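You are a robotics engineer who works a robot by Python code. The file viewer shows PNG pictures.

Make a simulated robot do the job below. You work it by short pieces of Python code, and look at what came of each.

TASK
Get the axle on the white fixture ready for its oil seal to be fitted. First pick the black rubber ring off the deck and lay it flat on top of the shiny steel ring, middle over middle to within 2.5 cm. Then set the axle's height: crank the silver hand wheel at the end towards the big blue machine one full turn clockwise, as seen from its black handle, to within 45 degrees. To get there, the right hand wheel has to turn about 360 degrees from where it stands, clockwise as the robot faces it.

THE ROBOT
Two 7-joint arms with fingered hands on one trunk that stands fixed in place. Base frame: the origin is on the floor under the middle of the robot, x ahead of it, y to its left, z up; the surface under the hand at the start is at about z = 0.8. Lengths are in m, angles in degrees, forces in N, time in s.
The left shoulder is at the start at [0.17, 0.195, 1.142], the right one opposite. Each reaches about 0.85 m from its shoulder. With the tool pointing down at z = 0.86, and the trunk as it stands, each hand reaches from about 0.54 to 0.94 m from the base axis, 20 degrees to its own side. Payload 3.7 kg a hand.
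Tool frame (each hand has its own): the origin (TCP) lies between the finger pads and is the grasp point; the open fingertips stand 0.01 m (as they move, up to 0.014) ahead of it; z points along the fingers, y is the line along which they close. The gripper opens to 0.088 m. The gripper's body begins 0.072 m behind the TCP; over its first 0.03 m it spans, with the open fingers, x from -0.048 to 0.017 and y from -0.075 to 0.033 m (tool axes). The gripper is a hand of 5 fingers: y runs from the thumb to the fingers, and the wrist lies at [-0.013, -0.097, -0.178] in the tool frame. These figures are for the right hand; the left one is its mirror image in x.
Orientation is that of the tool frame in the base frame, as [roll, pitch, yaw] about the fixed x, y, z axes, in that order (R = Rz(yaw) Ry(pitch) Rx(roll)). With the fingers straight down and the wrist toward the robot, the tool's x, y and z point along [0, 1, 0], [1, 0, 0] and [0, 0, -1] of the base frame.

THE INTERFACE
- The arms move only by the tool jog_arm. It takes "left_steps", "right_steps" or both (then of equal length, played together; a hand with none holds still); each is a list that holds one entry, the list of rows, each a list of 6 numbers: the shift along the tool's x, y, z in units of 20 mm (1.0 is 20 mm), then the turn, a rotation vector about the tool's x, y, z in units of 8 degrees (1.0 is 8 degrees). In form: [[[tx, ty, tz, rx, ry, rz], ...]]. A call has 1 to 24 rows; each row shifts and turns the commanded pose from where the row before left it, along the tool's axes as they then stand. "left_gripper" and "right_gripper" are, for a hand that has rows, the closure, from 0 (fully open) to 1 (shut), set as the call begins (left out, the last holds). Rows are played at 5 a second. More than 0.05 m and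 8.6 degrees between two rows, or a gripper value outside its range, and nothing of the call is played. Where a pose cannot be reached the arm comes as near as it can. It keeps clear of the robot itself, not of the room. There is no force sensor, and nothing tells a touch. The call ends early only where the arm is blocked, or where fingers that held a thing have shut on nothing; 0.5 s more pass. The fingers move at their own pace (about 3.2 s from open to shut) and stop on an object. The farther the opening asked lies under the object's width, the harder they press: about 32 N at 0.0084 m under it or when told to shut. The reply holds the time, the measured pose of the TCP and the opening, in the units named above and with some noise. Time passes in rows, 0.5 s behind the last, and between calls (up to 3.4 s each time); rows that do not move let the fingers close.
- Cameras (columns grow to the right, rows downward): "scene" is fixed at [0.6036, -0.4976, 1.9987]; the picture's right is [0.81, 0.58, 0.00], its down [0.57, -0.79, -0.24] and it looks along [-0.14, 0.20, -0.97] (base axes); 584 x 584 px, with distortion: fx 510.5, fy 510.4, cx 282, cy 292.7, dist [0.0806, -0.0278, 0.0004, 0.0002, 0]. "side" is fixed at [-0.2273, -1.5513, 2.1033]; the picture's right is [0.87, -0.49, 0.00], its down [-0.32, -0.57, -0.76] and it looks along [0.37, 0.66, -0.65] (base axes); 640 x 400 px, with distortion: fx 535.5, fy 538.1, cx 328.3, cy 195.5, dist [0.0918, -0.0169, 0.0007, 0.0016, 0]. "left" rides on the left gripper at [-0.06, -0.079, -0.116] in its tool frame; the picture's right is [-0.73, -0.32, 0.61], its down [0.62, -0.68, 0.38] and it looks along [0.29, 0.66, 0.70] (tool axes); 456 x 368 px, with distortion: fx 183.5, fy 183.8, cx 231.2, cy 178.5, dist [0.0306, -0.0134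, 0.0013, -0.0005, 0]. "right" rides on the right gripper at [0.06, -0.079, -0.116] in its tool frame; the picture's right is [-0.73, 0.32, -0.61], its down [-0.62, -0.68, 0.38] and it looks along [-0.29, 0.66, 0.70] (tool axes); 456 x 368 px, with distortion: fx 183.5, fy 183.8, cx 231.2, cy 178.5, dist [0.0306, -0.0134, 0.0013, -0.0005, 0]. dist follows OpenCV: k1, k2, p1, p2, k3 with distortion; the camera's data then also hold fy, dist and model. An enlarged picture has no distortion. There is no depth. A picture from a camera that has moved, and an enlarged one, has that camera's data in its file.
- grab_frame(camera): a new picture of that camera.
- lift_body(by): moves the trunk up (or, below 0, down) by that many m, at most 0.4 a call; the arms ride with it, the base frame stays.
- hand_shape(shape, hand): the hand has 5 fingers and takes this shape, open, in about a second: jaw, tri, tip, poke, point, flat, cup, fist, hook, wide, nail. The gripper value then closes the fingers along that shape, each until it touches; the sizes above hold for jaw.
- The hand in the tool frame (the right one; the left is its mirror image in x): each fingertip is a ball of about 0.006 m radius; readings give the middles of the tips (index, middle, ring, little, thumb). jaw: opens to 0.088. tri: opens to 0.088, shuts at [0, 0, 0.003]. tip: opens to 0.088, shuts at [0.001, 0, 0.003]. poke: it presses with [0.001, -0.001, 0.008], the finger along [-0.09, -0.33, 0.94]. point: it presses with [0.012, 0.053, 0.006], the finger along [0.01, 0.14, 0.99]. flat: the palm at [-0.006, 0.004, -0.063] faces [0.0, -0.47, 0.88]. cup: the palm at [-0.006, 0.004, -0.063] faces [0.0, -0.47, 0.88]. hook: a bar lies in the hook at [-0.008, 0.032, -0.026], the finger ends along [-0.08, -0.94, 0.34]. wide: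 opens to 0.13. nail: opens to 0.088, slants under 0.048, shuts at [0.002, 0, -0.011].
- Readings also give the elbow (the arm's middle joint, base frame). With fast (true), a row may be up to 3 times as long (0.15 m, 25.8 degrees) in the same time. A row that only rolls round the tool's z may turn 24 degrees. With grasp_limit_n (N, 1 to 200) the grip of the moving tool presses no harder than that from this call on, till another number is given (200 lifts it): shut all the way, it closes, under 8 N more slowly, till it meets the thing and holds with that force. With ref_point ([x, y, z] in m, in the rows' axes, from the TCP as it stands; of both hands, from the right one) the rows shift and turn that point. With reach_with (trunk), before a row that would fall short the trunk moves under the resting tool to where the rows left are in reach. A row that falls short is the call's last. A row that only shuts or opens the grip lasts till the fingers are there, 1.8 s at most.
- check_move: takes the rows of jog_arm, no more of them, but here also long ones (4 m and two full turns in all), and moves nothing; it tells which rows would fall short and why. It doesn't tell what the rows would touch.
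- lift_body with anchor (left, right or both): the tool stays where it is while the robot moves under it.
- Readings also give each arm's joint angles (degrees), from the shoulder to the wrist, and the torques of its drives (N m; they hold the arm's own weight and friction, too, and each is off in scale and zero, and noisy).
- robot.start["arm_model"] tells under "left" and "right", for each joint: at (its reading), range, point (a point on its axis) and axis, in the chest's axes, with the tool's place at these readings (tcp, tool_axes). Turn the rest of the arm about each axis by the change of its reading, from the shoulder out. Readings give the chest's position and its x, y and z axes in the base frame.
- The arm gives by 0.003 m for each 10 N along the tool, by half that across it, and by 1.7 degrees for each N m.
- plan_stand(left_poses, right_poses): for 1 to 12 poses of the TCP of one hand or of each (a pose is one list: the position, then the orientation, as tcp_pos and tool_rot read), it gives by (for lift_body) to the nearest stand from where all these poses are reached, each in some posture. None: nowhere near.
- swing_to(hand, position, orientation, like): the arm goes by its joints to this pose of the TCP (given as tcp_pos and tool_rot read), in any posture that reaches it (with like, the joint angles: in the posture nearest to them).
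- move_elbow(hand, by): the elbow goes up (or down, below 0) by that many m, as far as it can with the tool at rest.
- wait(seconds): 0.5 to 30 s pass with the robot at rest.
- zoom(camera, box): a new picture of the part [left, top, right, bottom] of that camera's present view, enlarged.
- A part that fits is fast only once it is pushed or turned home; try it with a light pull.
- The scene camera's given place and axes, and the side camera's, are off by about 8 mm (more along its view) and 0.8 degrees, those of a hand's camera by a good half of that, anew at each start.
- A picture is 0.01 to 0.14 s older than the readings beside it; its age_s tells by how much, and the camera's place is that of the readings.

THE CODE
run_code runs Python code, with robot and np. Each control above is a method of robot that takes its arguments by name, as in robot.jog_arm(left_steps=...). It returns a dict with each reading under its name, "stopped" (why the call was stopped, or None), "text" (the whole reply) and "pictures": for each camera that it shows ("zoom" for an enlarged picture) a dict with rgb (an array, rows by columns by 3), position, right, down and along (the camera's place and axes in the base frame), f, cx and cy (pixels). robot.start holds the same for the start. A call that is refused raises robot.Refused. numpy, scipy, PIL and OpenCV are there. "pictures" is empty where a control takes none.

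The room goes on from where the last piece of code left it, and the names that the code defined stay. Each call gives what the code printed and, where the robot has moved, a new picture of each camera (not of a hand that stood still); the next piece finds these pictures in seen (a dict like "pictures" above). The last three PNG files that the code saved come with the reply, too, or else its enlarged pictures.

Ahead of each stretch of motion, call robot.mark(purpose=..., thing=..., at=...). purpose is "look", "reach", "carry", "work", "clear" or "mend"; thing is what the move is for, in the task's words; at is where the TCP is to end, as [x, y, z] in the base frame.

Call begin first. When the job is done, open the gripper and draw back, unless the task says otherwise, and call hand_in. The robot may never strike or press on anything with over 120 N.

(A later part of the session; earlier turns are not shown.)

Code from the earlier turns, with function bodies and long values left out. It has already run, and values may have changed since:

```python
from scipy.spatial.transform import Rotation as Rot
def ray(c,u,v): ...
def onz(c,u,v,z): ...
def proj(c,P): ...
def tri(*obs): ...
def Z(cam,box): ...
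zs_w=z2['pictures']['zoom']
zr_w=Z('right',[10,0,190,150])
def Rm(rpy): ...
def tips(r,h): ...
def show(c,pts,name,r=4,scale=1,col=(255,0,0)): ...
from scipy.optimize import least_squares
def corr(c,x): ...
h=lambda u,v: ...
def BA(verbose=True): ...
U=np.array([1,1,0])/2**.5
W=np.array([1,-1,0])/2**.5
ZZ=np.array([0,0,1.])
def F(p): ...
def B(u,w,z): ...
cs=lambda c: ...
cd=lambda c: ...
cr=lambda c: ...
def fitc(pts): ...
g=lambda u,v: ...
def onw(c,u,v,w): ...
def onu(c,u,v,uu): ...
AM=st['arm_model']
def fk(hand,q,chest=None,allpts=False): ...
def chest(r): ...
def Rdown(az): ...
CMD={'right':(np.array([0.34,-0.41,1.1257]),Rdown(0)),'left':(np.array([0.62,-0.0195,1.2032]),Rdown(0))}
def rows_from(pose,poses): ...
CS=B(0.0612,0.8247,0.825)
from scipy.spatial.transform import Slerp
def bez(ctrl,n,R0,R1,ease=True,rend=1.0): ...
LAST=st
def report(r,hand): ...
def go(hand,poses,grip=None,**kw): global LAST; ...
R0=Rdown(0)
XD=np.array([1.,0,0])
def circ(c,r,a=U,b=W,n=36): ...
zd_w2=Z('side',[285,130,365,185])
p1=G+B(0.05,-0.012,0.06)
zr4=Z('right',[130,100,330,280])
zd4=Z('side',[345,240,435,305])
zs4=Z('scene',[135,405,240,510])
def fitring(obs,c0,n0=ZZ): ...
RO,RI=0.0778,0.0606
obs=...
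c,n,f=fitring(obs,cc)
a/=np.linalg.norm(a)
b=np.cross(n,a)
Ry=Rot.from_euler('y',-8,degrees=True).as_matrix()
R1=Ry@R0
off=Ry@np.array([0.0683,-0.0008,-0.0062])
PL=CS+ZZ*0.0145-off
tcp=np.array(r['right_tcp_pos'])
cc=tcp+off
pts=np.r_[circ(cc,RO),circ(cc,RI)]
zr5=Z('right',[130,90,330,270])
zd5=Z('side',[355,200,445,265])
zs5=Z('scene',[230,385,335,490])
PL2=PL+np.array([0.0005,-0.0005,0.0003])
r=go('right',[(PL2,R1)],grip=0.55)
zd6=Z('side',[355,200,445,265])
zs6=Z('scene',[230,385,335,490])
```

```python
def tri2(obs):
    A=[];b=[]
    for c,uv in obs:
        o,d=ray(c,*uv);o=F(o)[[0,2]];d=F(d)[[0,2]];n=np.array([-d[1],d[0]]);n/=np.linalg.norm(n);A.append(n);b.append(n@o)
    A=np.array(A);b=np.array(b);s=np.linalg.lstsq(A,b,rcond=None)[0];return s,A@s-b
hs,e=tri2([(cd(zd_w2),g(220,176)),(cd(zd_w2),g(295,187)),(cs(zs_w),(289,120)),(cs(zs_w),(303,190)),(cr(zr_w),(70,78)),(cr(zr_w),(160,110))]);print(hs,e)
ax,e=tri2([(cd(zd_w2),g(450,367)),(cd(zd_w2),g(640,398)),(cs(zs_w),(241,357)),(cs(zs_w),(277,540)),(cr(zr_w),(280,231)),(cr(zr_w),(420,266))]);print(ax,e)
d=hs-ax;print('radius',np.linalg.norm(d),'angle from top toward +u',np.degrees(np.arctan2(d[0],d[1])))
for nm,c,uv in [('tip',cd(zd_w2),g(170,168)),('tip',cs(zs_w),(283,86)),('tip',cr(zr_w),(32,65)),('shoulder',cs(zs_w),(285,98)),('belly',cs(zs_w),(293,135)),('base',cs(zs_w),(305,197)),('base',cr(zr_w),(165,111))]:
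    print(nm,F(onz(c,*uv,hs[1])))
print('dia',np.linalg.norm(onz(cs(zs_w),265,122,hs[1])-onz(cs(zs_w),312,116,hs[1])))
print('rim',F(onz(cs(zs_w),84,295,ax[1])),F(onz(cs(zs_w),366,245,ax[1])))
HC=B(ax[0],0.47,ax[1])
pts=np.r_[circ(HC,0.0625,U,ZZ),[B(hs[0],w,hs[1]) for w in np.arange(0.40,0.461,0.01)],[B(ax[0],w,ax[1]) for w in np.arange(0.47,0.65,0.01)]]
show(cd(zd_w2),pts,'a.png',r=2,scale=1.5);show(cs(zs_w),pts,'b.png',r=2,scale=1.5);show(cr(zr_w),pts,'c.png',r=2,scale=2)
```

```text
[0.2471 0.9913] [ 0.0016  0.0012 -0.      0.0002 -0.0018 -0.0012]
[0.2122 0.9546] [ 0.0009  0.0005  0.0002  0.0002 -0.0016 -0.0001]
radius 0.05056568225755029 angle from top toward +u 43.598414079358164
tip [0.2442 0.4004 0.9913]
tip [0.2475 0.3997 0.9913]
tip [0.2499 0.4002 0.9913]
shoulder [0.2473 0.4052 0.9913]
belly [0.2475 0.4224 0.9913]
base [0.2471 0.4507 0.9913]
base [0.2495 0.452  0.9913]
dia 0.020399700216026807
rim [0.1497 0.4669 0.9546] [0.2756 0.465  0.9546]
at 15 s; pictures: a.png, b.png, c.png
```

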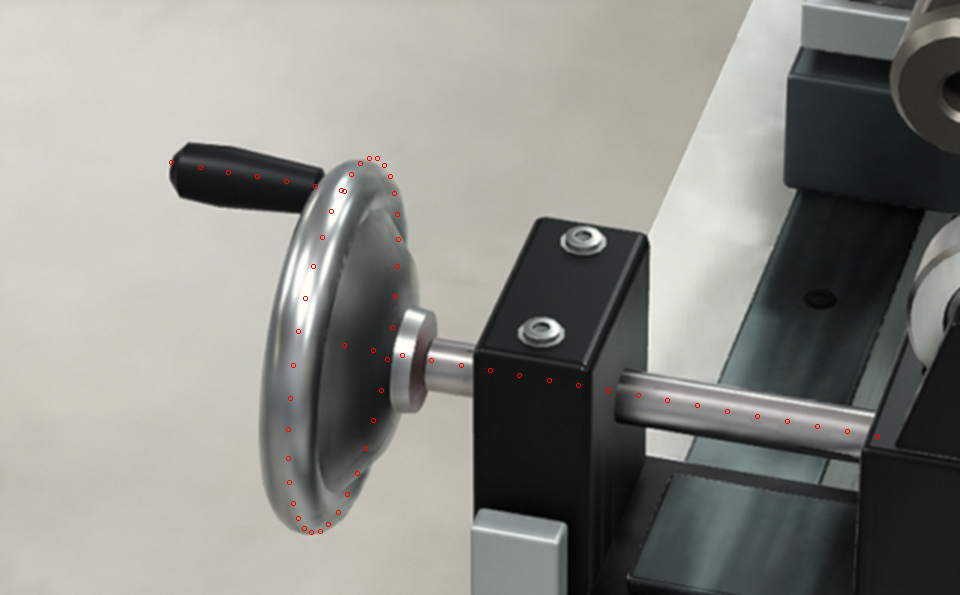

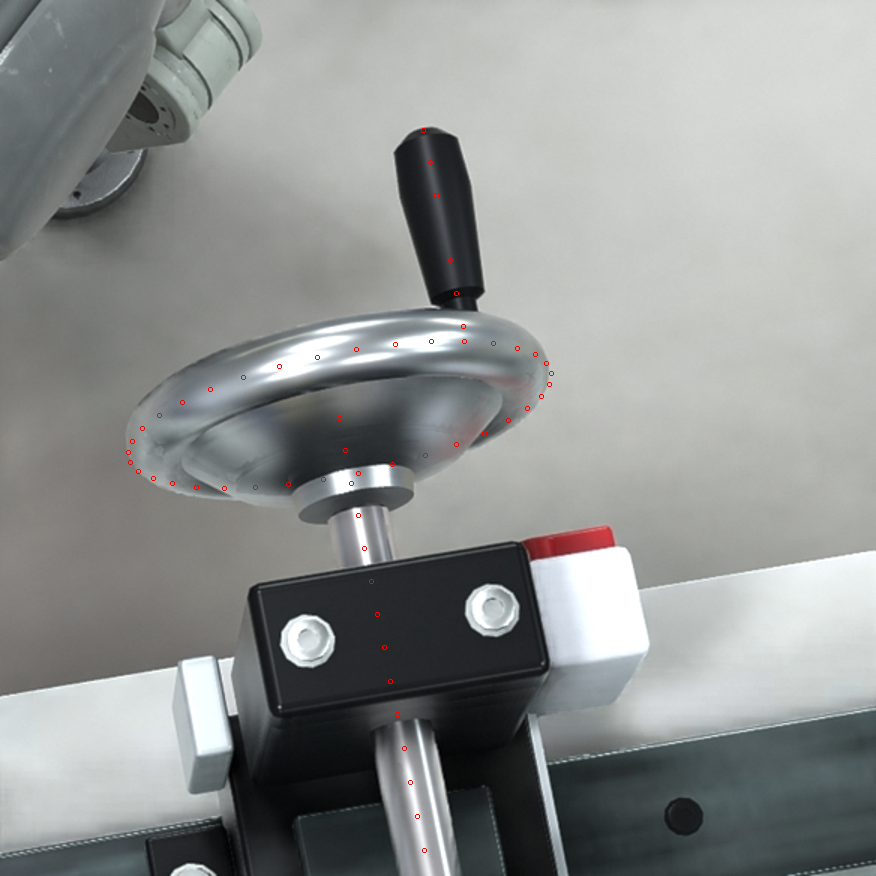

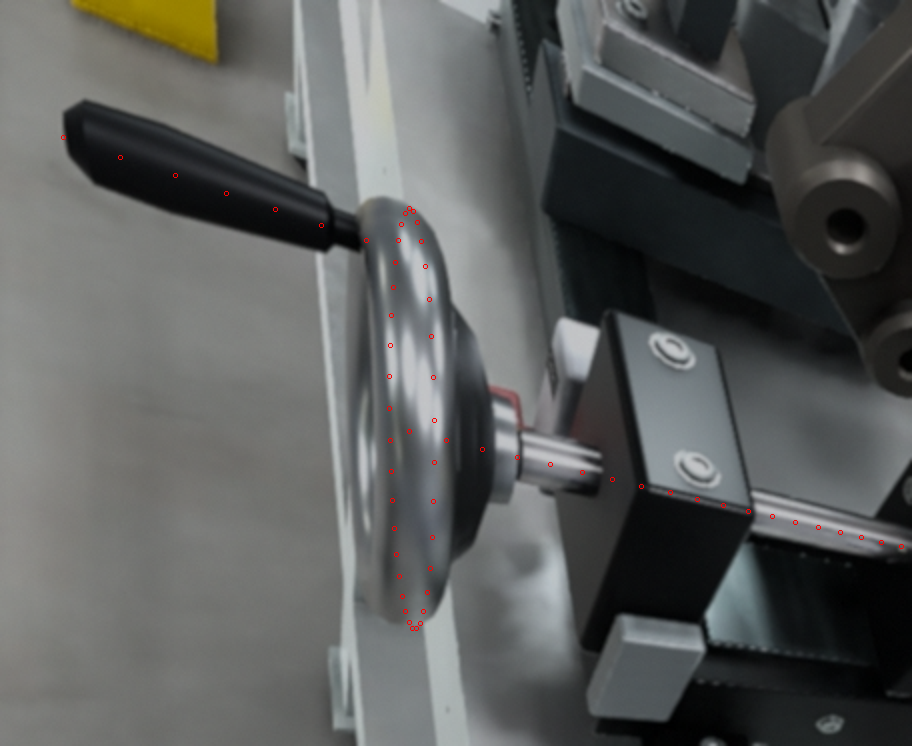

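```python
import time
AXU,AXZ=0.2122,0.9548;RC=0.0503;PSI0=43.8;WG=0.427
def rotw(a): return Rot.from_rotvec(W*np.radians(a)).as_matrix()
def Rbase(al):
    a=np.radians(al);z=np.cos(a)*W-np.sin(a)*ZZ;y=np.sin(a)*W+np.cos(a)*ZZ;return np.stack([np.cross(y,z),y,z],1)
def hpos(th,w=None):
    ps=np.radians(PSI0-th);return B(AXU+RC*np.sin(ps),WG if w is None else w,AXZ+RC*np.cos(ps))
def ik(hand,q,p,R,ch=None,it=30,null=0.0):
    rg=np.array(AM[hand]['range']);q=np.array(q,float)
    for i in range(it):
        t,Rt,pts,axs=fk(hand,q,ch,True)
        e=np.r_[p-t,0.2*Rot.from_matrix(R@Rt.T).as_rotvec()]
        J=np.r_[np.cross(axs,t-pts).T,0.2*axs.T]
        x=(q-rg.mean(1))/(np.diff(rg)[:,0]/2)
        Jp=J.T@np.linalg.inv(J@J.T+1e-5*np.eye(6))
        dq=Jp@e-(np.eye(7)-Jp@J)@(null*x**7)*(i<it-6)
        m=np.abs(dq).max()
        if m>0.15:dq*=0.15/m
        q=q+np.degrees(dq)
    return q,np.linalg.norm(e)
def approach(hand,phi0,al,n):
    p0,Rs=CMD[hand];sl=Slerp([0,1],Rot.from_matrix([Rs,Rbase(al)]));pg=hpos(0,0.375)
    return [(p0+(pg-p0)*s,rotw(phi0*s)@sl(s).as_matrix()) for s in np.arange(1,n+1)/n]
CH=chest(LAST)
for phi0 in (-180,-135,-90,-45,0,45,90):
    q=LAST['left_joint angles']
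    for p,R in approach('left',phi0,10,20): q,e=ik('left',q,p,R,it=12,null=0.05)
    Q=[]
    for th in range(0,361,15):
        q,e=ik('left',q,hpos(th),rotw(phi0+th)@Rbase(10),it=12,null=0.05);Q.append(q)
    Q=np.array(Q);print(phi0,'\n',Q[0].round(),Q[-1].round(),'\n',Q.min(0).round(),Q.max(0).round())
t0=time.time()
ps=approach('left',-90,10,5)+[(hpos(th),rotw(-90+th)@Rbase(10)) for th in range(0,361,20)]
r=robot.check_move(left_steps=[rows_from(CMD['left'],ps)]);print(r['text'],time.time()-t0)
```

```text
-180 
 [ 10. -21. -43. 142.  -8. -82. 157.] [ 132.    5. -123.  142.   10.  -76.  -60.] 
 [  10.  -21. -123.  116. -102.  -82.  -60.] [132.  35. -43. 142.  10. -13. 157.]
-135 
 [ 18.  -6. -56. 138. -34. -71. 146.] [ 132.   -9. -126.  138.   18. -101.  -91.] 
 [  18.   -9. -126.  121.  -92. -101.  -91.] [132.  29. -56. 140.  18. -24. 146.]
-90 
 [ 39.  11. -74. 133. -55. -73. 143.] [ 133.  -21. -135.  133.   17. -120. -118.] 
 [  39.  -21. -135.  127.  -78. -120. -118.] [133.  21. -74. 136.  17. -43. 143.]
-45 
 [ 64.  20. -94. 129. -67. -77. 130.] [ 134.  -30. -148.  129.    7. -132. -151.] 
 [  64.  -30. -148.  129.  -72. -132. -151.] [134.  21. -94. 134.  12. -55. 130.]
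0 
 [  86.   24. -112.  129.  -72.  -74.  108.] [ 138.  -35. -159.  129.  -11. -135. -190.] 
 [  86.  -35. -159.  124.  -72. -135. -190.] [ 138.   24. -112.  138.   15.  -59.  108.]
45 
 [ 107.   24. -125.  132.  -67.  -65.   79.] [ 149.  -47. -169.  132.  -16. -130. -218.] 
 [ 107.  -47. -169.  119.  -67. -135. -218.] [ 149.   24. -125.  141.   24.  -59.   79.]
90 
 [ 125.   19. -133.  137.  -49.  -57.   42.] [ 168.  -59. -167.  137.  -17. -117. -243.] 
 [ 114.  -59. -176.  115.  -49. -136. -243.] [ 168.   19. -121.  142.   33.  -57.   42.]
left hand would fall short: row 3, 4, 5, 6, 7, 8, 9, 10, 11 (row 3: joint 4 at its end (1 is at the shoulder); short by 0.019 m and 6.0 degrees; another posture of the arm reaches the last pose; with reach_with the robot looks for a place from which the rows are in reach)
left fingertips at the last pose, as now bent (base frame): [[0.518, -0.1, 0.997], [0.519, -0.1, 0.983], [0.518, -0.098, 0.969], [0.507, -0.086, 0.956], [0.436, -0.156, 0.992]] 0.6752293109893799
at 15 s; pictures: scene, side
```

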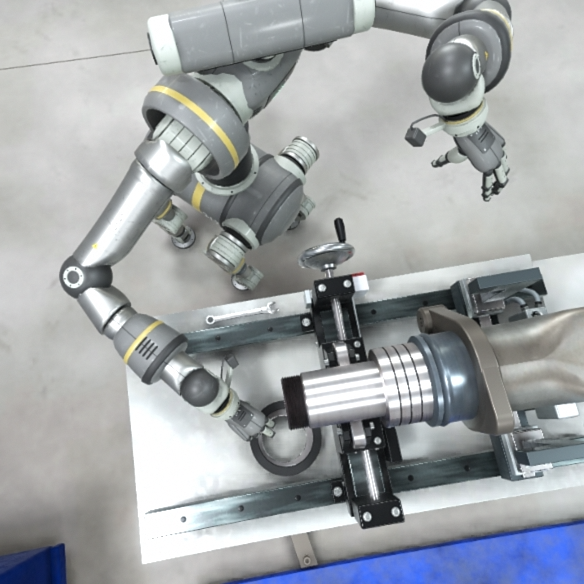

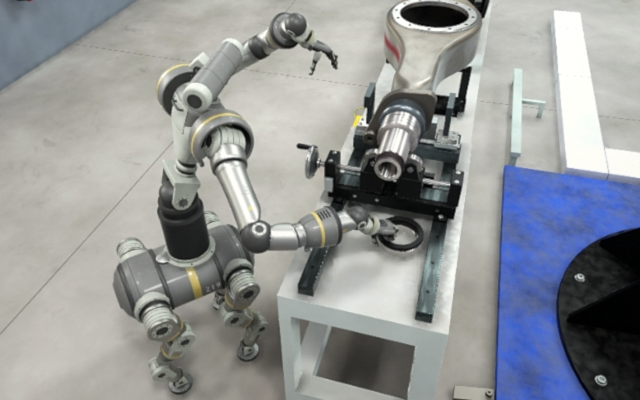

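```python
WRL=np.array([0.013,-0.097,-0.178]);SHL=np.array([0.17,0.195,1.142])
def approach2(phi0,al,n,wpre=0.392,ease=False):
    p0,Rs=CMD['left'];Re=rotw(phi0)@Rbase(al);sl=Slerp([0,1],Rot.from_matrix([Rs,Re]));pg=hpos(0,wpre)
    w0=p0+Rs@WRL-SHL;w1=pg+Re@WRL-SHL;out=[]
    x=np.arange(1,n+1)/n
    if ease:x=0.5*x+0.5*(3*x**2-2*x**3)
    for s in x:
        d=(1-s)*w0/np.linalg.norm(w0)+s*w1/np.linalg.norm(w1);d/=np.linalg.norm(d)
        k=1-(1-s)**2
        w=SHL+d*((1-k)*np.linalg.norm(w0)+k*np.linalg.norm(w1));R=sl(s).as_matrix();out.append((w-R@WRL,R))
    return out
for al in (0,12):
  for phi0 in (-135,-110,-90,-70,-45):
    ps=approach2(phi0,al,7)+[(hpos(th),rotw(phi0+th)@Rbase(al)) for th in np.arange(0,361,22.5)]
    dmin=min(np.linalg.norm(p+R@WRL-SHL) for p,R in ps)
    r=robot.check_move(left_steps=[rows_from(CMD['left'],ps)]);print(al,phi0,round(dmin,3),r['text'].split('\n')[0])
```

```text
0 -135 0.264 every row is in reach
0 -110 0.286 every row is in reach
0 -90 0.295 left hand would fall short: row 24 (row 24: the arm would meet the robot's body; short by 0.015 m and 18.0 degrees; another posture of the arm reaches the last pose; with reach_with the robot looks for a place from which the rows are in reach)
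0 -70 0.301 left hand would fall short: row 23, 24 (row 23: the arm would meet the robot's body; short by 0.012 m and 15.0 degrees; another posture of the arm reaches the last pose; with reach_with the robot looks for a place from which the rows are in reach)
0 -45 0.303 left hand would fall short: row 22, 23, 24 (row 22: the arm would meet the robot's body; short by 0.017 m and 19.0 degrees; another posture of the arm reaches the last pose; with reach_with the robot looks for a place from which the rows are in reach)
12 -135 0.254 left hand would fall short: row 7 (row 7: joint 4 at its end (1 is at the shoulder); short by 0.016 m and 12.0 degrees; another posture of the arm reaches the last pose; with reach_with the robot looks for a place from which the rows are in reach)
12 -110 0.268 every row is in reach
12 -90 0.279 every row is in reach
12 -70 0.289 left hand would fall short: row 24 (row 24: joint 6, 7 at its end (1 is at the shoulder); short by 0.01 m and 11.0 degrees; another posture of the arm reaches the last pose; with reach_with the robot looks for a place from which the rows are in reach)
12 -45 0.298 left hand would fall short: row 23, 24 (row 23: joint 6, 7 at its end (1 is at the shoulder); short by 0.008 m and 8.0 degrees; another posture of the arm reaches the last pose; with reach_with the robot looks for a place from which the rows are in reach)
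at 15 s; pictures: scene, side
```

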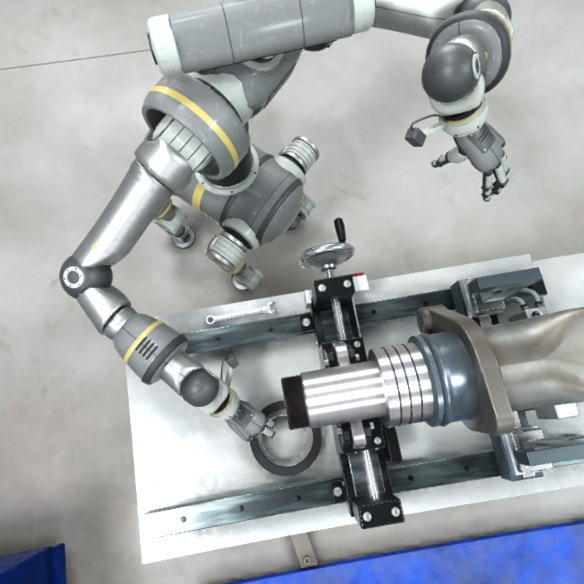

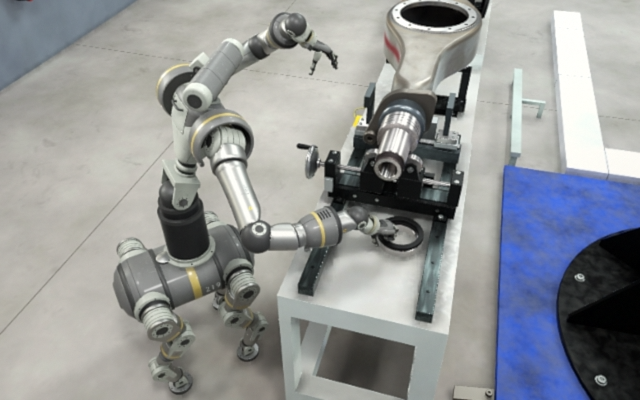

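```python
AL,PHI0=0,-118
Rg=lambda th:rotw(PHI0+th)@Rbase(AL)
ap=approach2(PHI0,AL,22,0.385,ease=True)
rows=np.array(rows_from(CMD['left'],ap));print(np.linalg.norm(rows[:,:3],axis=1).max()*20,np.linalg.norm(rows[:,3:],axis=1).max()*8)
ft=np.array(LAST['left_fingertips']);q=LAST['left_joint angles']
for p,R in ap:
    T=F(p+np.r_[ft,[[-0.06,-0.079,-0.116]]]@R.T)
    dh=np.sqrt((T[:,0]-hs[0])**2+(T[:,2]-hs[1])**2+np.clip(0.40-T[:,1],0,None)**2).min()
    q,e=ik('left',q,p,R,it=12,null=0.05)
    print(F(p),'wrist',F(p+R@WRL),'max w',T[:,1].max().round(3),'d handle',dh.round(3),q.round(),F(fk('left',q,None,True)[2][3]))
ps=approach2(PHI0,AL,7,0.385)+[(hpos(th),Rg(th)) for th in np.linspace(0,368,17)]
print(robot.check_move(left_steps=[rows_from(CMD['left'],ps)])['text'])
print(robot.check_move(left_steps=[rows_from(CMD['left'],ap)])['text'])
```

```text
23.601320906736763 6.280555350321875
[0.4142 0.4544 1.1918] wrist [0.3573 0.372  1.3685] max w 0.491 d handle 0.238 [ 124.   15.  -61.   99.   66. -112.   75.] [0.5271 0.1663 1.2139]
[0.4019 0.457  1.1783] wrist [0.3478 0.369  1.3532] max w 0.493 d handle 0.219 [ 125.   16.  -64.  102.   67. -109.   82.] [0.5297 0.1619 1.2151]
[0.388  0.4599 1.1632] wrist [0.3368 0.3653 1.3356] max w 0.495 d handle 0.198 [ 125.   16.  -67.  105.   67. -106.   89.] [0.5315 0.1597 1.2138]
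[0.3729 0.4628 1.147 ] wrist [0.3247 0.3608 1.316 ] max w 0.496 d handle 0.175 [ 124.   17.  -70.  109.   67. -103.   97.] [0.5326 0.1593 1.2104]
[0.3571 0.4654 1.1301] wrist [0.3116 0.3556 1.2948] max w 0.497 d handle 0.152 [ 123.   17.  -72.  112.   65. -101.  105.] [0.5329 0.1607 1.2052]
[0.3411 0.4676 1.1129] wrist [0.2978 0.3495 1.2723] max w 0.497 d handle 0.13 [122.  16. -74. 116.  62. -99. 114.] [0.5324 0.1638 1.1983]
[0.3252 0.469  1.0959] wrist [0.2837 0.3423 1.2491] max w 0.497 d handle 0.108 [121.  16. -77. 119.  59. -98. 123.] [0.531  0.1684 1.1895]
[0.31   0.4693 1.0795] wrist [0.2695 0.3341 1.2256] max w 0.495 d handle 0.089 [119.  15. -79. 122.  54. -97. 132.] [0.5287 0.1742 1.1785]
[0.2958 0.4683 1.0641] wrist [0.2554 0.3249 1.2022] max w 0.491 d handle 0.073 [117.  13. -81. 125.  49. -98. 141.] [0.5254 0.1809 1.1647]
[0.283  0.4659 1.0501] wrist [0.2419 0.3146 1.1793] max w 0.487 d handle 0.062 [ 114.   12.  -83.  128.   43. -100.  149.] [0.5211 0.1878 1.1471]
[0.272  0.4619 1.0376] wrist [0.2291 0.3035 1.1575] max w 0.48 d handle 0.055 [ 110.   11.  -84.  130.   37. -103.  156.] [0.5155 0.1941 1.1247]
[0.2628 0.4564 1.027 ] wrist [0.2173 0.2919 1.1371] max w 0.472 d handle 0.053 [ 106.    9.  -85.  133.   30. -106.  162.] [0.5085 0.1985 1.097 ]
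[0.2555 0.4498 1.0182] wrist [0.2067 0.28   1.1183] max w 0.463 d handle 0.054 [ 100.    8.  -86.  135.   21. -110.  165.] [0.4995 0.1995 1.0644]
[0.2502 0.4423 1.0111] wrist [0.1971 0.2683 1.1014] max w 0.454 d handle 0.05 [  94.    7.  -86.  136.   12. -113.  167.] [0.4881 0.1962 1.0284]
[0.2466 0.4343 1.0057] wrist [0.1888 0.257  1.0864] max w 0.443 d handle 0.046 [  87.    6.  -86.  137.    3. -116.  166.] [0.4739 0.1878 0.9909]
[0.2445 0.4259 1.0016] wrist [0.1815 0.2466 1.0732] max w 0.433 d handle 0.044 [  79.    6.  -86.  138.   -8. -116.  165.] [0.4565 0.1741 0.9536]
[0.2436 0.4177 0.9985] wrist [0.1752 0.2371 1.0616] max w 0.423 d handle 0.044 [  71.    6.  -85.  139.  -18. -116.  162.] [0.4359 0.1556 0.9182]
[0.2435 0.4097 0.9963] wrist [0.1698 0.2287 1.0517] max w 0.414 d handle 0.044 [  64.    6.  -83.  140.  -27. -113.  159.] [0.4123 0.1333 0.8867]
[0.2441 0.4023 0.9945] wrist [0.1651 0.2216 1.0431] max w 0.406 d handle 0.045 [  56.    5.  -82.  140.  -35. -109.  157.] [0.387  0.1091 0.8607]
[0.245  0.3956 0.9931] wrist [0.1612 0.2156 1.0359] max w 0.398 d handle 0.046 [  49.    5.  -80.  140.  -42. -105.  156.] [0.3619 0.0855 0.8413]
[0.246  0.3898 0.992 ] wrist [0.1579 0.2107 1.0299] max w 0.393 d handle 0.048 [  43.    5.  -78.  141.  -47. -100.  156.] [0.3386 0.0639 0.8277]
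[0.247  0.385  0.9911] wrist [0.1553 0.207  1.0252] max w 0.388 d handle 0.051 [ 38.   5. -77. 141. -51. -96. 155.] [0.3175 0.0452 0.8188]
every row is in reach
left fingertips at the last pose, as now bent (base frame): [[0.508, -0.098, 0.985], [0.506, -0.102, 0.971], [0.501, -0.103, 0.958], [0.485, -0.096, 0.946], [0.441, -0.165, 1.014]]
every row is in reach
left fingertips at the last pose, as now bent (base frame): [[0.481, -0.066, 0.973], [0.478, -0.071, 0.961], [0.471, -0.073, 0.948], [0.454, -0.068, 0.938], [0.417, -0.129, 1.015]]
at 15 s; pictures: scene, side
```

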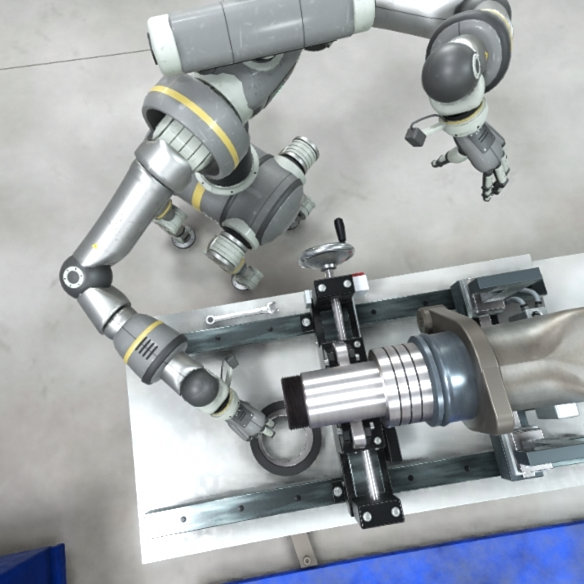

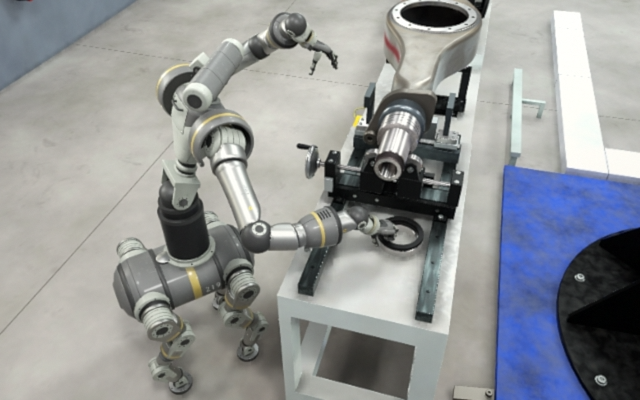

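```python
from scipy.optimize import minimize
HP=np.array([[x,y,z] for x in(-0.02,0.012,0.045) for y,z in[(0.035,0.008),(0.06,0.0),(0.055,-0.04),(0.03,-0.07)]]+[[0,-0.035,0.009],[0,-0.057,0.005],[0,-0.05,-0.04],[0,0,-0.06]])
def clear(ps,hs=hs):
    dw=1;dh=1
    for p,R in ps:
        T=F(p+HP@R.T);rr=np.hypot(T[:,0]-AXU,T[:,2]-AXZ)
        dw=min(dw,np.hypot(np.clip(rr-0.0625,0,None),np.clip(0.457-T[:,1],0,None)).min())
        dh=min(dh,np.hypot(np.clip(np.hypot(T[:,0]-hs[0],T[:,2]-hs[1])-0.01,0,None),np.clip(0.40-T[:,1],0,None)).min())
    return dw,dh,min(np.linalg.norm(p+R@WRL-SHL) for p,R in ps)
HOFF=np.array([0.002,0,0])
gp=lambda th,w=None:hpos(th,w)-Rg(th)@HOFF
def mk(x,n=22): return bez([CMD['left'][0],B(*x[:3]),B(*x[3:]),gp(0,0.388)],n,CMD['left'][1],Rg(0))
def cost(x):
    ps=mk(x);dw,dh,ds=clear(ps);Pp=np.array([CMD['left'][0]]+[p for p,R in ps])
    return np.linalg.norm(np.diff(Pp,axis=0),axis=1).sum()+20*(np.diff(Pp,2,axis=0)**2).sum()+10*(max(0,0.045-dw)+max(0,0.02-dh)+max(0,0.274-ds))
s=minimize(cost,[0.3,0.42,1.12,0.24,0.385,1.03],method='Nelder-Mead',options=dict(maxiter=600));xa=s.x
ap=mk(xa);print(xa,s.fun,clear(ap))
for p,R in ap[::2]: print(F(p),F(p+R@WRL))
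rows=np.array(rows_from(CMD['left'],ap));print(np.linalg.norm(rows[:,:3],axis=1).max()*20,np.linalg.norm(rows[:,3:],axis=1).max()*8)
pr=CMD['right'][0];PRE=np.array([0.42,-0.56,0.95])
rp=bez([pr,pr+ZZ*0.07,pr+np.array([-0.04,-0.01,0.10]),PRE],11,R1,R1);rp+=[rp[-1]]*11
print(robot.check_move(left_steps=[rows_from(CMD['left'],ap)],right_steps=[rows_from(CMD['right'],rp)])['text'])
ps=mk(xa,7)+[(gp(th),Rg(th)) for th in np.linspace(0,368,17)]
print(robot.check_move(left_steps=[rows_from(CMD['left'],ps)])['text'])
```

```text
[0.2631 0.433  1.0445 0.2523 0.4264 1.0558] 0.38518524987965874 (np.float64(0.04499931589422169), np.float64(0.020000592272564247), np.float64(0.2648986649560543))
[0.4209 0.4518 1.1996] [0.3632 0.3708 1.3767]
[0.4087 0.4503 1.1876] [0.3562 0.3588 1.3612]
[0.3911 0.4481 1.1706] [0.3445 0.3416 1.3372]
[0.3695 0.4453 1.1499] [0.3275 0.3212 1.3051]
[0.345  0.4419 1.1268] [0.3047 0.2997 1.2661]
[0.3192 0.4377 1.1026] [0.2763 0.2794 1.2224]
[0.2936 0.4323 1.0784] [0.2441 0.2617 1.177 ]
[0.2707 0.4245 1.0548] [0.2114 0.2465 1.1326]
[0.2555 0.4127 1.0319] [0.1849 0.2319 1.0916]
[0.2499 0.3999 1.0117] [0.1687 0.2194 1.0576]
[0.2483 0.3907 0.9973] [0.1591 0.212  1.034 ]
17.939588027914148 6.779672331804402
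left hand would fall short: row 15, 16, 17, 18, 20, 21 (row 15: joint 6, 7 at its end (1 is at the shoulder); short by 0.005 m and 2.0 degrees; another posture of the arm reaches the last pose; with reach_with the robot looks for a place from which the rows are in reach)
left fingertips at the last pose, as now bent (base frame): [[0.484, -0.068, 0.975], [0.48, -0.072, 0.962], [0.474, -0.075, 0.95], [0.457, -0.069, 0.939], [0.42, -0.13, 1.017]]
right fingertips at the last pose, as now bent (base frame): [[0.446, -0.553, 0.95], [0.446, -0.567, 0.95], [0.408, -0.581, 0.996], [0.405, -0.59, 1.0], [0.393, -0.56, 0.944]]
left hand would fall short: row 5, 6, 7 (row 5: joint 4, 6, 7 at its end (1 is at the shoulder); short by 0.015 m and 5.0 degrees; another posture of the arm reaches the last pose; with reach_with the robot looks for a place from which the rows are in reach)
left fingertips at the last pose, as now bent (base frame): [[0.509, -0.098, 0.986], [0.507, -0.101, 0.973], [0.501, -0.102, 0.96], [0.485, -0.096, 0.948], [0.441, -0.164, 1.015]]
at 15 s; pictures: scene, side
```

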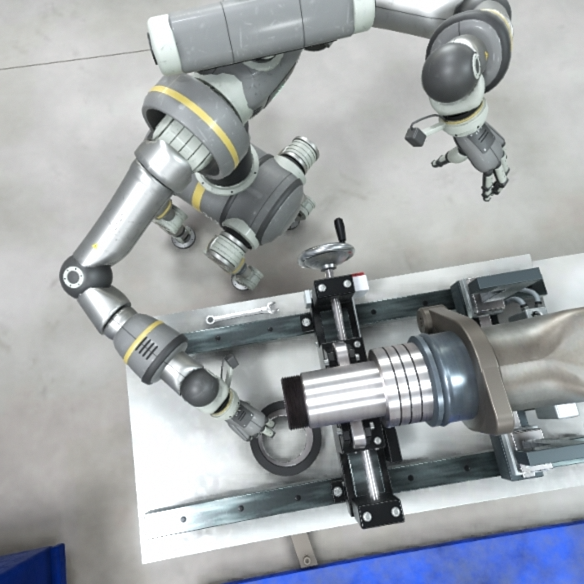

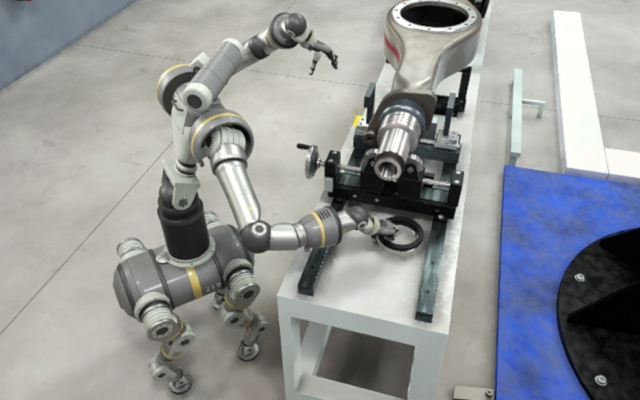

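```python
q0=np.array(LAST['left_joint angles']);rgL=np.array(AM['left']['range'])
def design(phi0,al,wpre=0.39,seed=(45,10,-80,140,-55,-90,150)):
    global AL,PHI0
    AL,PHI0=al,phi0
    q1,e=ik('left',seed,gp(0,wpre),Rg(0))
    pf,Rf=fk('left',q0);dp=CMD['left'][0]-pf
    def path(x,n):
        t=np.arange(1,n+1)/n;t=0.5*t+0.5*(3*t**2-2*t**3)
        Q=[(1-s)*q0+s*q1+3*s*(1-s)**2*x[:7]+3*s*s*(1-s)*x[7:] for s in t]
        ps=[]
        for q,s in zip(Q,t):
            p,R=fk('left',q);ps.append((p+dp*(1-s),Rot.from_matrix(R).as_matrix()))
        ps[-1]=(gp(0,wpre),Rg(0));return np.array(Q),ps
    def res(x):
        Q,ps=path(x,14);Pp=np.array([CMD['left'][0]]+[p for p,R in ps]);Rr=[CMD['left'][1]]+[R for p,R in ps]
        c=np.array([clear([a]) for a in ps])
        rv=np.array([Rot.from_matrix(Rr[i+1]@Rr[i].T).as_rotvec() for i in range(len(ps))])
        return np.r_[np.diff(Pp,axis=0).ravel(),0.15*rv.ravel(),x*0.0006,5*np.clip(0.045-c[:,0],0,None),5*np.clip(0.02-c[:,1],0,None),0.02*np.clip(Q[:,3]-141.5,0,None),0.005*np.clip(-108-Q[3:,5],0,None),0.005*np.clip(Q[:,6]-160,0,None)]
    s=least_squares(res,np.zeros(14),diff_step=None,max_nfev=15)
    return (lambda n:path(s.x,n)),q1
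PATHS={}
for phi0,al in[(-118,0),(-108,3),(-100,6)]:
    pf,q1=design(phi0,al);Q,ap=pf(22);PATHS[(phi0,al)]=(Q,ap,pf(7)[1])
    rows=np.array(rows_from(CMD['left'],ap));print(phi0,al,q1.round(),clear(ap),np.linalg.norm(rows[:,:3],axis=1).sum()*20,np.linalg.norm(rows[:,3:],axis=1).max()*8,np.linalg.norm(rows[:,3:],axis=1).sum()*8)
    print(robot.check_move(left_steps=[rows_from(CMD['left'],ap)])['text'].split('\n')[0])
    ps=pf(7)[1]+[(gp(th),Rg(th)) for th in np.linspace(0,368,17)]
    print(robot.check_move(left_steps=[rows_from(CMD['left'],ps)])['text'].split('\n')[0])
```

```text
-118 0 [ 38.   4. -76. 140. -50. -96. 155.] (np.float64(0.04341960517822603), np.float64(0.018484746335304038), np.float64(0.2714875118127641)) 357.8780374982227 6.9485738046842975 112.79192558255286
every row is in reach
every row is in reach
-108 3 [ 41.   8. -79. 139. -53. -92. 153.] (np.float64(0.04446144301870287), np.float64(0.01876419584987244), np.float64(0.26962630015117844)) 347.441245045285 6.386767347660938 107.93739788580693
every row is in reach
left hand would fall short: row 24 (row 24: the arm would meet the robot's body; short by 0.006 m and 6.0 degrees; another posture of the arm reaches the last pose; with reach_with the robot looks for a place from which the rows are in reach)
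-100 6 [ 44.  12. -82. 139. -55. -88. 151.] (np.float64(0.04471478370309056), np.float64(0.018617607484184763), np.float64(0.2682407226029894)) 341.9999731147942 6.055079892082416 103.68481321537723
every row is in reach
left hand would fall short: row 24 (row 24: the arm would meet the robot's body; short by 0.011 m and 12.0 degrees; another posture of the arm reaches the last pose; with reach_with the robot looks for a place from which the rows are in reach)
at 15 s; pictures: scene, side
```

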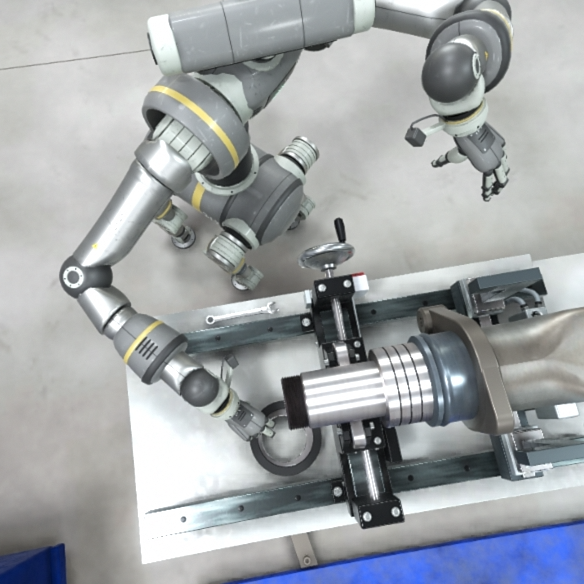

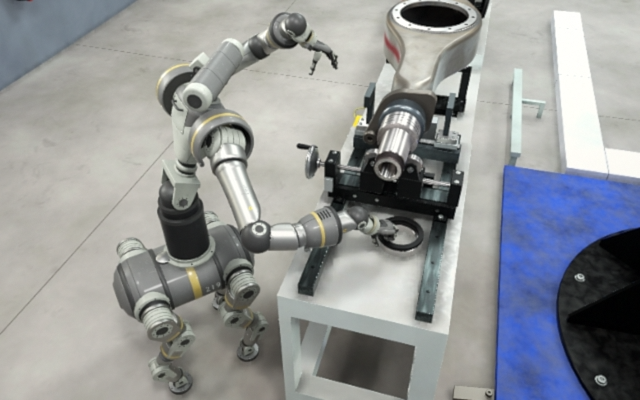

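```python
AL,PHI0=0,-118
Q,ap,_=PATHS[(-118,0)]
robot.mark(purpose='clear',thing='black rubber ring',at=[float(x) for x in PRE])
rp=bez([pr,pr+ZZ*0.07,pr+np.array([-0.04,-0.01,0.10]),PRE],9,R1,R1)
r=go('right',rp,grip=0.0)
robot.mark(purpose='reach',thing='black handle of the silver hand wheel',at=[float(x) for x in gp(0)])
r=go('left',ap,grip=0.2)
print(r['text'])
```

```text
t 17.5 stopped None | tcp [0.4202, -0.5596, 0.9512] F [-0.0986  0.6928  0.9512] rot [172.1, 0.3, 90.0] w 0.0872
 err [0.0002 0.0004 0.0012] [ 0.1    -0.2971 -0.0415]
 q [-21.4, 48.7, 69.6, 113.9, 81.3, -71.2, -16.1] tq [-0.45, 11.16, 5.39, 2.09, 0.1, 0.35, 0.17] elbow [0.0381, -0.4638, 0.9985] chest [0.1514, -0.0, 1.1496]
 tips [[0.0075, 0.0487, 0.0018], [-0.0074, 0.0501, 0.0036], [-0.0196, -0.0066, -0.0472], [-0.0311, -0.0077, -0.0528], [0.0003, -0.0496, 0.0008]]
t 22.3 stopped None | tcp [0.4525, -0.099, 0.9939] F [0.25   0.39   0.9939] rot [-89.8, 61.9, -135.1] w 0.0716
 err [0.0014 0.0014 0.001 ] [ 0.2883  0.0468 -0.1001]
 q [40.9, 4.6, -77.4, 140.2, -48.9, -98.3, 157.0] tq [6.05, -3.04, 1.47, 3.95, -0.63, 0.44, 0.08] elbow [0.2744, 0.1972, 0.824] chest [0.152, 0.0011, 1.1498]
 tips [[-0.0053, 0.0409, 0.0039], [0.0088, 0.0411, 0.0035], [0.0231, 0.0422, -0.0008], [0.0356, 0.041, -0.0133], [-0.0011, -0.0416, 0.0029]]
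time_s: 22.3
left_tcp_pos: [0.4525, -0.099, 0.9939]
left_tool_rot: [-89.8, 61.9, -135.1]
left_grip_width: 0.0716
left_shape: jaw
left_fingertips: [[-0.0053, 0.0409, 0.0039], [0.0088, 0.0411, 0.0035], [0.0231, 0.0422, -0.0008], [0.0356, 0.041, -0.0133], [-0.0011, -0.0416, 0.0029]]
left_joint angles: [40.9, 4.6, -77.4, 140.2, -48.9, -98.3, 157.0]
left_joint torques: [6.05, -3.04, 1.47, 3.95, -0.63, 0.44, 0.08]
left_elbow: [0.2744, 0.1972, 0.824]
right_tcp_pos: [0.4204, -0.5597, 0.9507]
right_tool_rot: [172.2, 0.2, 90.0]
right_grip_width: 0.0872
right_shape: tri
right_fingertips: [[0.0075, 0.0487, 0.0018], [-0.0074, 0.0501, 0.0036], [-0.0196, -0.0066, -0.0472], [-0.0311, -0.0077, -0.0528], [0.0003, -0.0496, 0.0008]]
right_joint angles: [-21.4, 48.7, 69.7, 113.8, 81.4, -71.3, -16.1]
right_joint torques: [0.16, 10.19, 6.21, 2.82, 0.27, 0.34, 0.07]
right_elbow: [0.0381, -0.4638, 0.9985]
left joints allow a turn about the tool's z of: [230.0, -20.0]
trunk travel left (down, up): [-0.165, 0.251]
chest position: [0.152, 0.0011, 1.1498]
chest axes: [[0.9136, 0.0, -0.4065], [0.0, 1.0, -0.0001], [0.4065, 0.0001, 0.9136]]
at 22 s; pictures: scene, right, left, side
```

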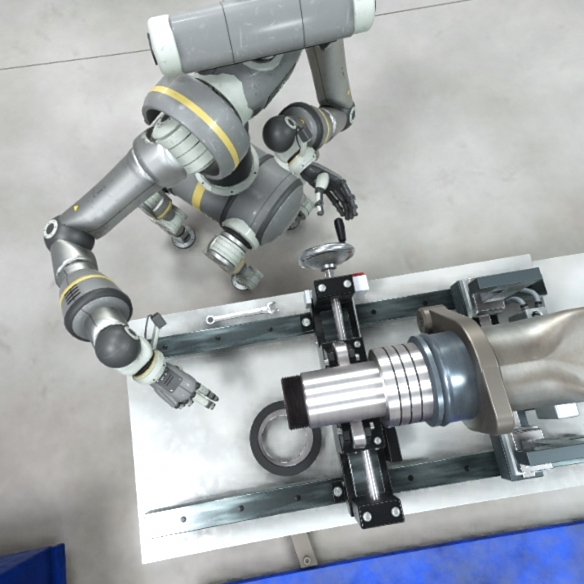

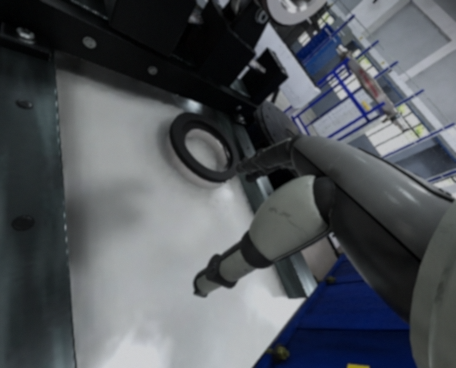

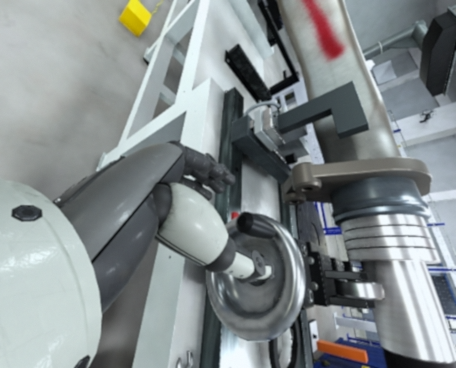

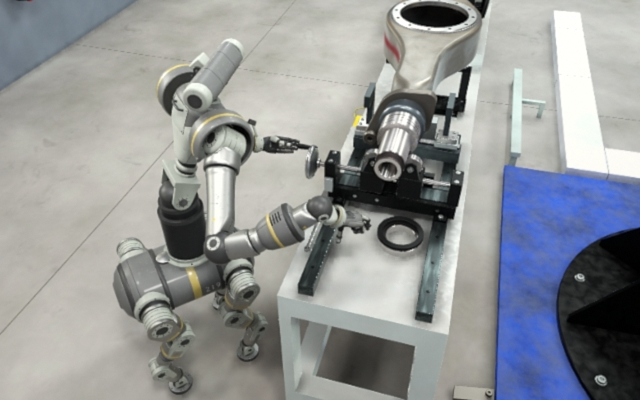

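```python
TL2=tips(LAST,'left')
hp=[hpos(0,w) for w in (0.40,0.41,0.42,0.43,0.44,0.45)]
zl1=Z('left',[170,160,350,350]);show(zl1,np.r_[TL2,hp,circ(B(AXU,0.467,AXZ),0.0625,U,ZZ),[B(AXU,0.467,AXZ)]],'a.png',r=3,scale=2.5)
zs7=Z('scene',[285,175,385,275]);show(cs(zs7),np.r_[TL2,hp],'b.png',r=3,scale=1.5)
zd7=Z('side',[255,125,335,180]);show(cd(zd7),np.r_[TL2,hp],'c.png',r=3,scale=1.5)
ps=[(gp(th),Rg(th)) for th in np.linspace(0,368,24)]
print(robot.check_move(left_steps=[rows_from(CMD['left'],ps)])['text'])
```

```text
every row is in reach
left fingertips at the last pose, as now bent (base frame): [[0.505, -0.104, 0.989], [0.501, -0.107, 0.976], [0.496, -0.107, 0.962], [0.483, -0.102, 0.951], [0.448, -0.16, 1.013]]
at 22 s; pictures: scene, side, a.png, b.png, c.png
```

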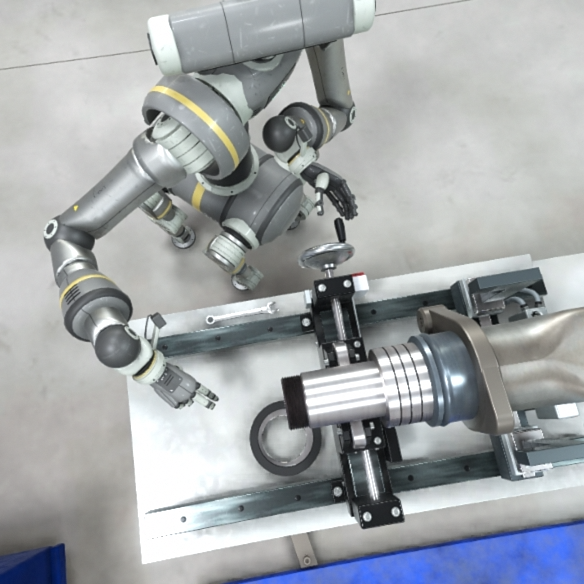

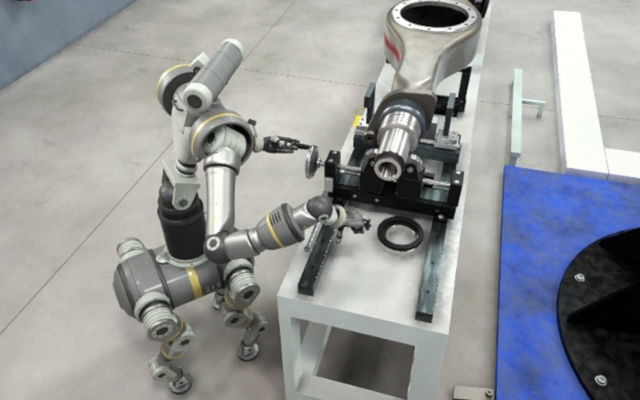

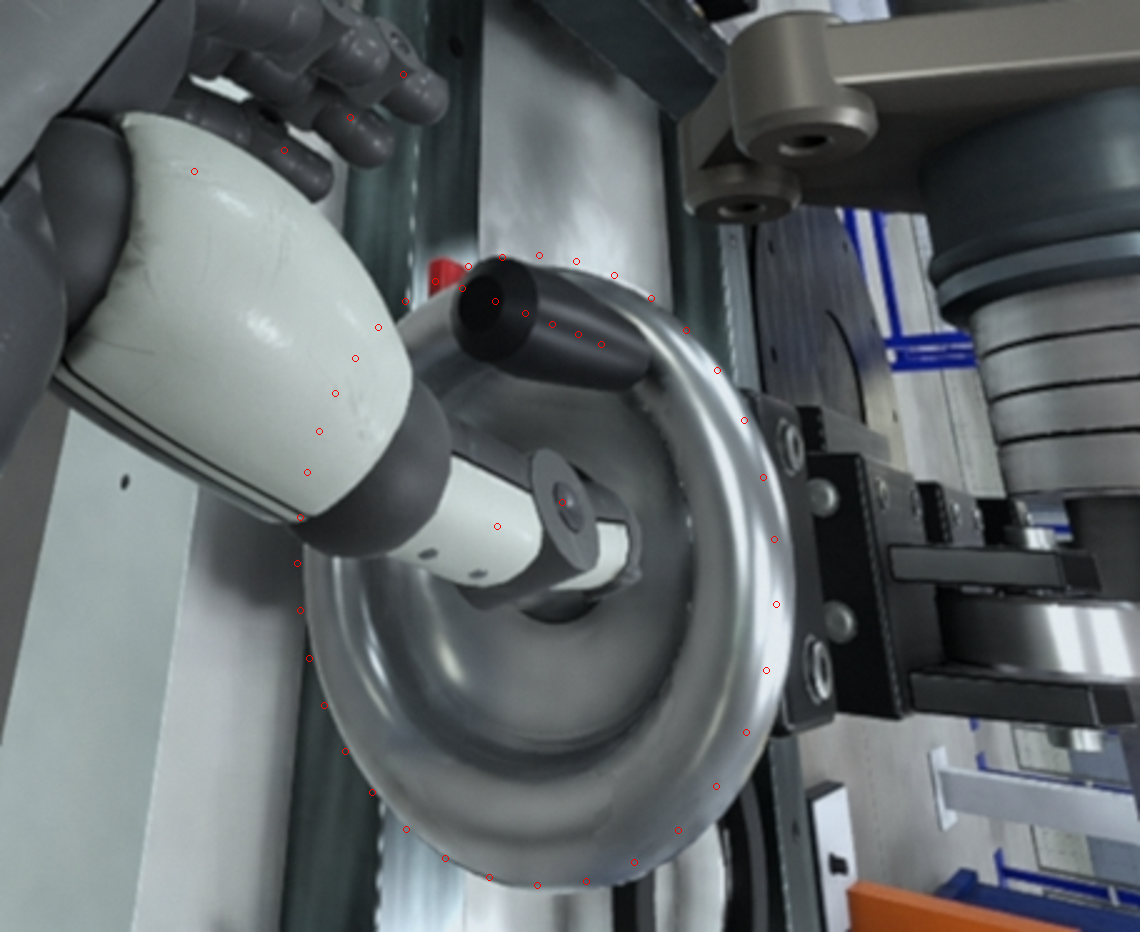

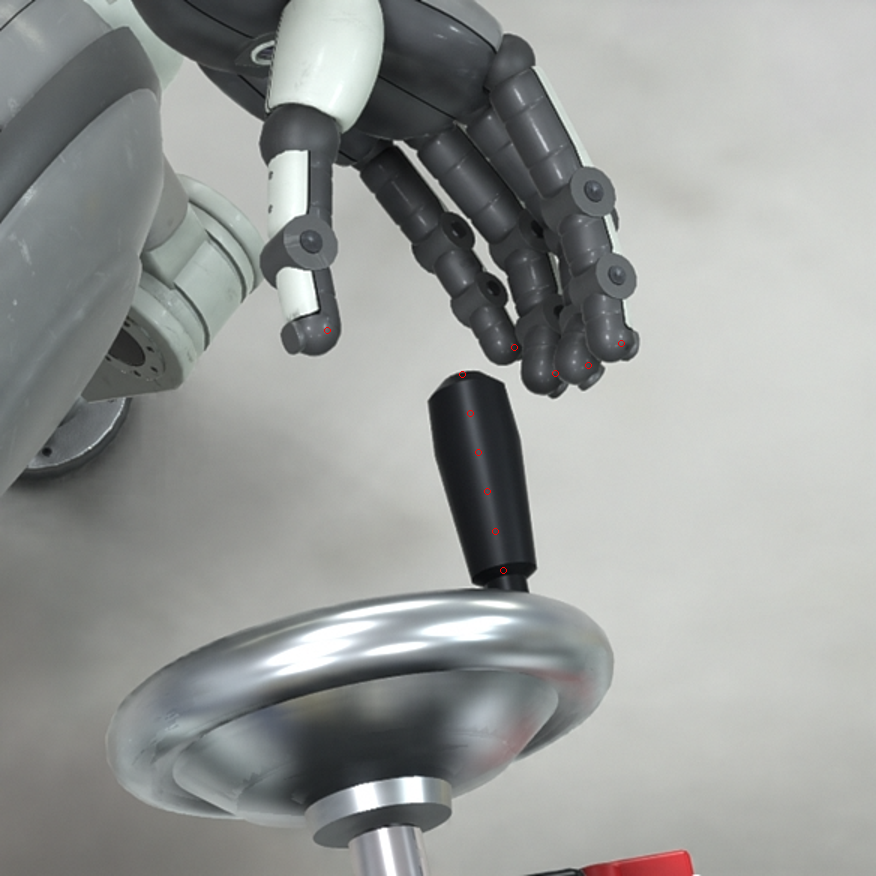

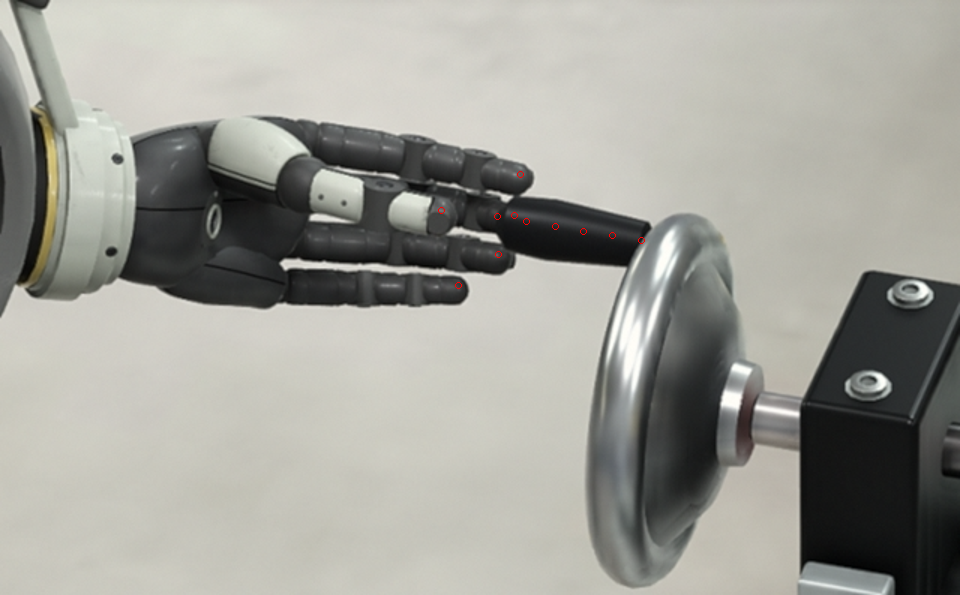

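```python
AXU,AXZ,RC,PSI0,WG=0.2135,0.9536,0.0501,44.3,0.429
robot.mark(purpose='reach',thing='black handle of the silver hand wheel',at=[float(x) for x in gp(0)])
r=go('left',bez([CMD['left'][0],gp(0)],5,Rg(0),Rg(0)),grip=0.55)
tq0=np.array(r['left_joint torques'])
r=go('left',[(gp(0),Rg(0))],grip=1.0,grasp_limit_n=32)
def look(th):
    T=tips(LAST,'left');hp=[hpos(th,w) for w in (0.40,0.425,0.45)]
    a=Z('left',[170,130,350,290]);show(a,None,'a.png',r=3,scale=2)
    b=Z('scene',[280,185,380,285]);show(cs(b),np.r_[hp],'b.png',r=3,scale=1.5)
    c=Z('side',[260,128,350,185]);show(cd(c),np.r_[hp],'c.png',r=3,scale=1.5)
    return a,b,c
L0=look(0)
```

```text
t 23.7 stopped None | tcp [0.4796, -0.1274, 0.9907] F [0.249  0.4292 0.9907] rot [-89.8, 61.9, -135.0] w 0.0385
 err [-0.0001 -0.0004 -0.0005] [ 0.2    -0.0002 -0.1   ]
 q [39.6, 0.1, -72.2, 133.4, -47.0, -92.5, 155.4] tq [5.83, -3.61, 1.16, 4.23, -0.53, 0.49, 0.08] elbow [0.267, 0.1684, 0.8238] chest [0.1518, 0.0002, 1.1503]
 tips [[-0.0047, 0.0265, 0.0044], [0.0087, 0.0252, 0.0028], [0.023, 0.0256, 0.0008], [0.036, 0.0278, -0.0103], [-0.0004, -0.0259, 0.0028]]
t 25.6 stopped None | tcp [0.4822, -0.1245, 0.9945] F [0.2529 0.429  0.9945] rot [-89.1, 62.0, -134.1] w 0.0072
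 err [0.0025 0.0025 0.0033] [ 0.1053 -0.4225  0.0033]
 q [39.9, 0.0, -71.8, 133.5, -46.9, -92.5, 155.2] tq [2.68, -2.86, -2.97, 1.89, 1.62, -0.06, -0.19] elbow [0.2704, 0.1669, 0.825] chest [0.1524, 0.0007, 1.1503]
 tips [[-0.0057, 0.0058, 0.0018], [0.0114, 0.0112, 0.0039], [0.0226, 0.0037, 0.0], [0.0363, 0.0057, -0.0101], [-0.0063, 0.0016, -0.0027]]
at 26 s; pictures: scene, left, side, a.png, b.png, c.png
```

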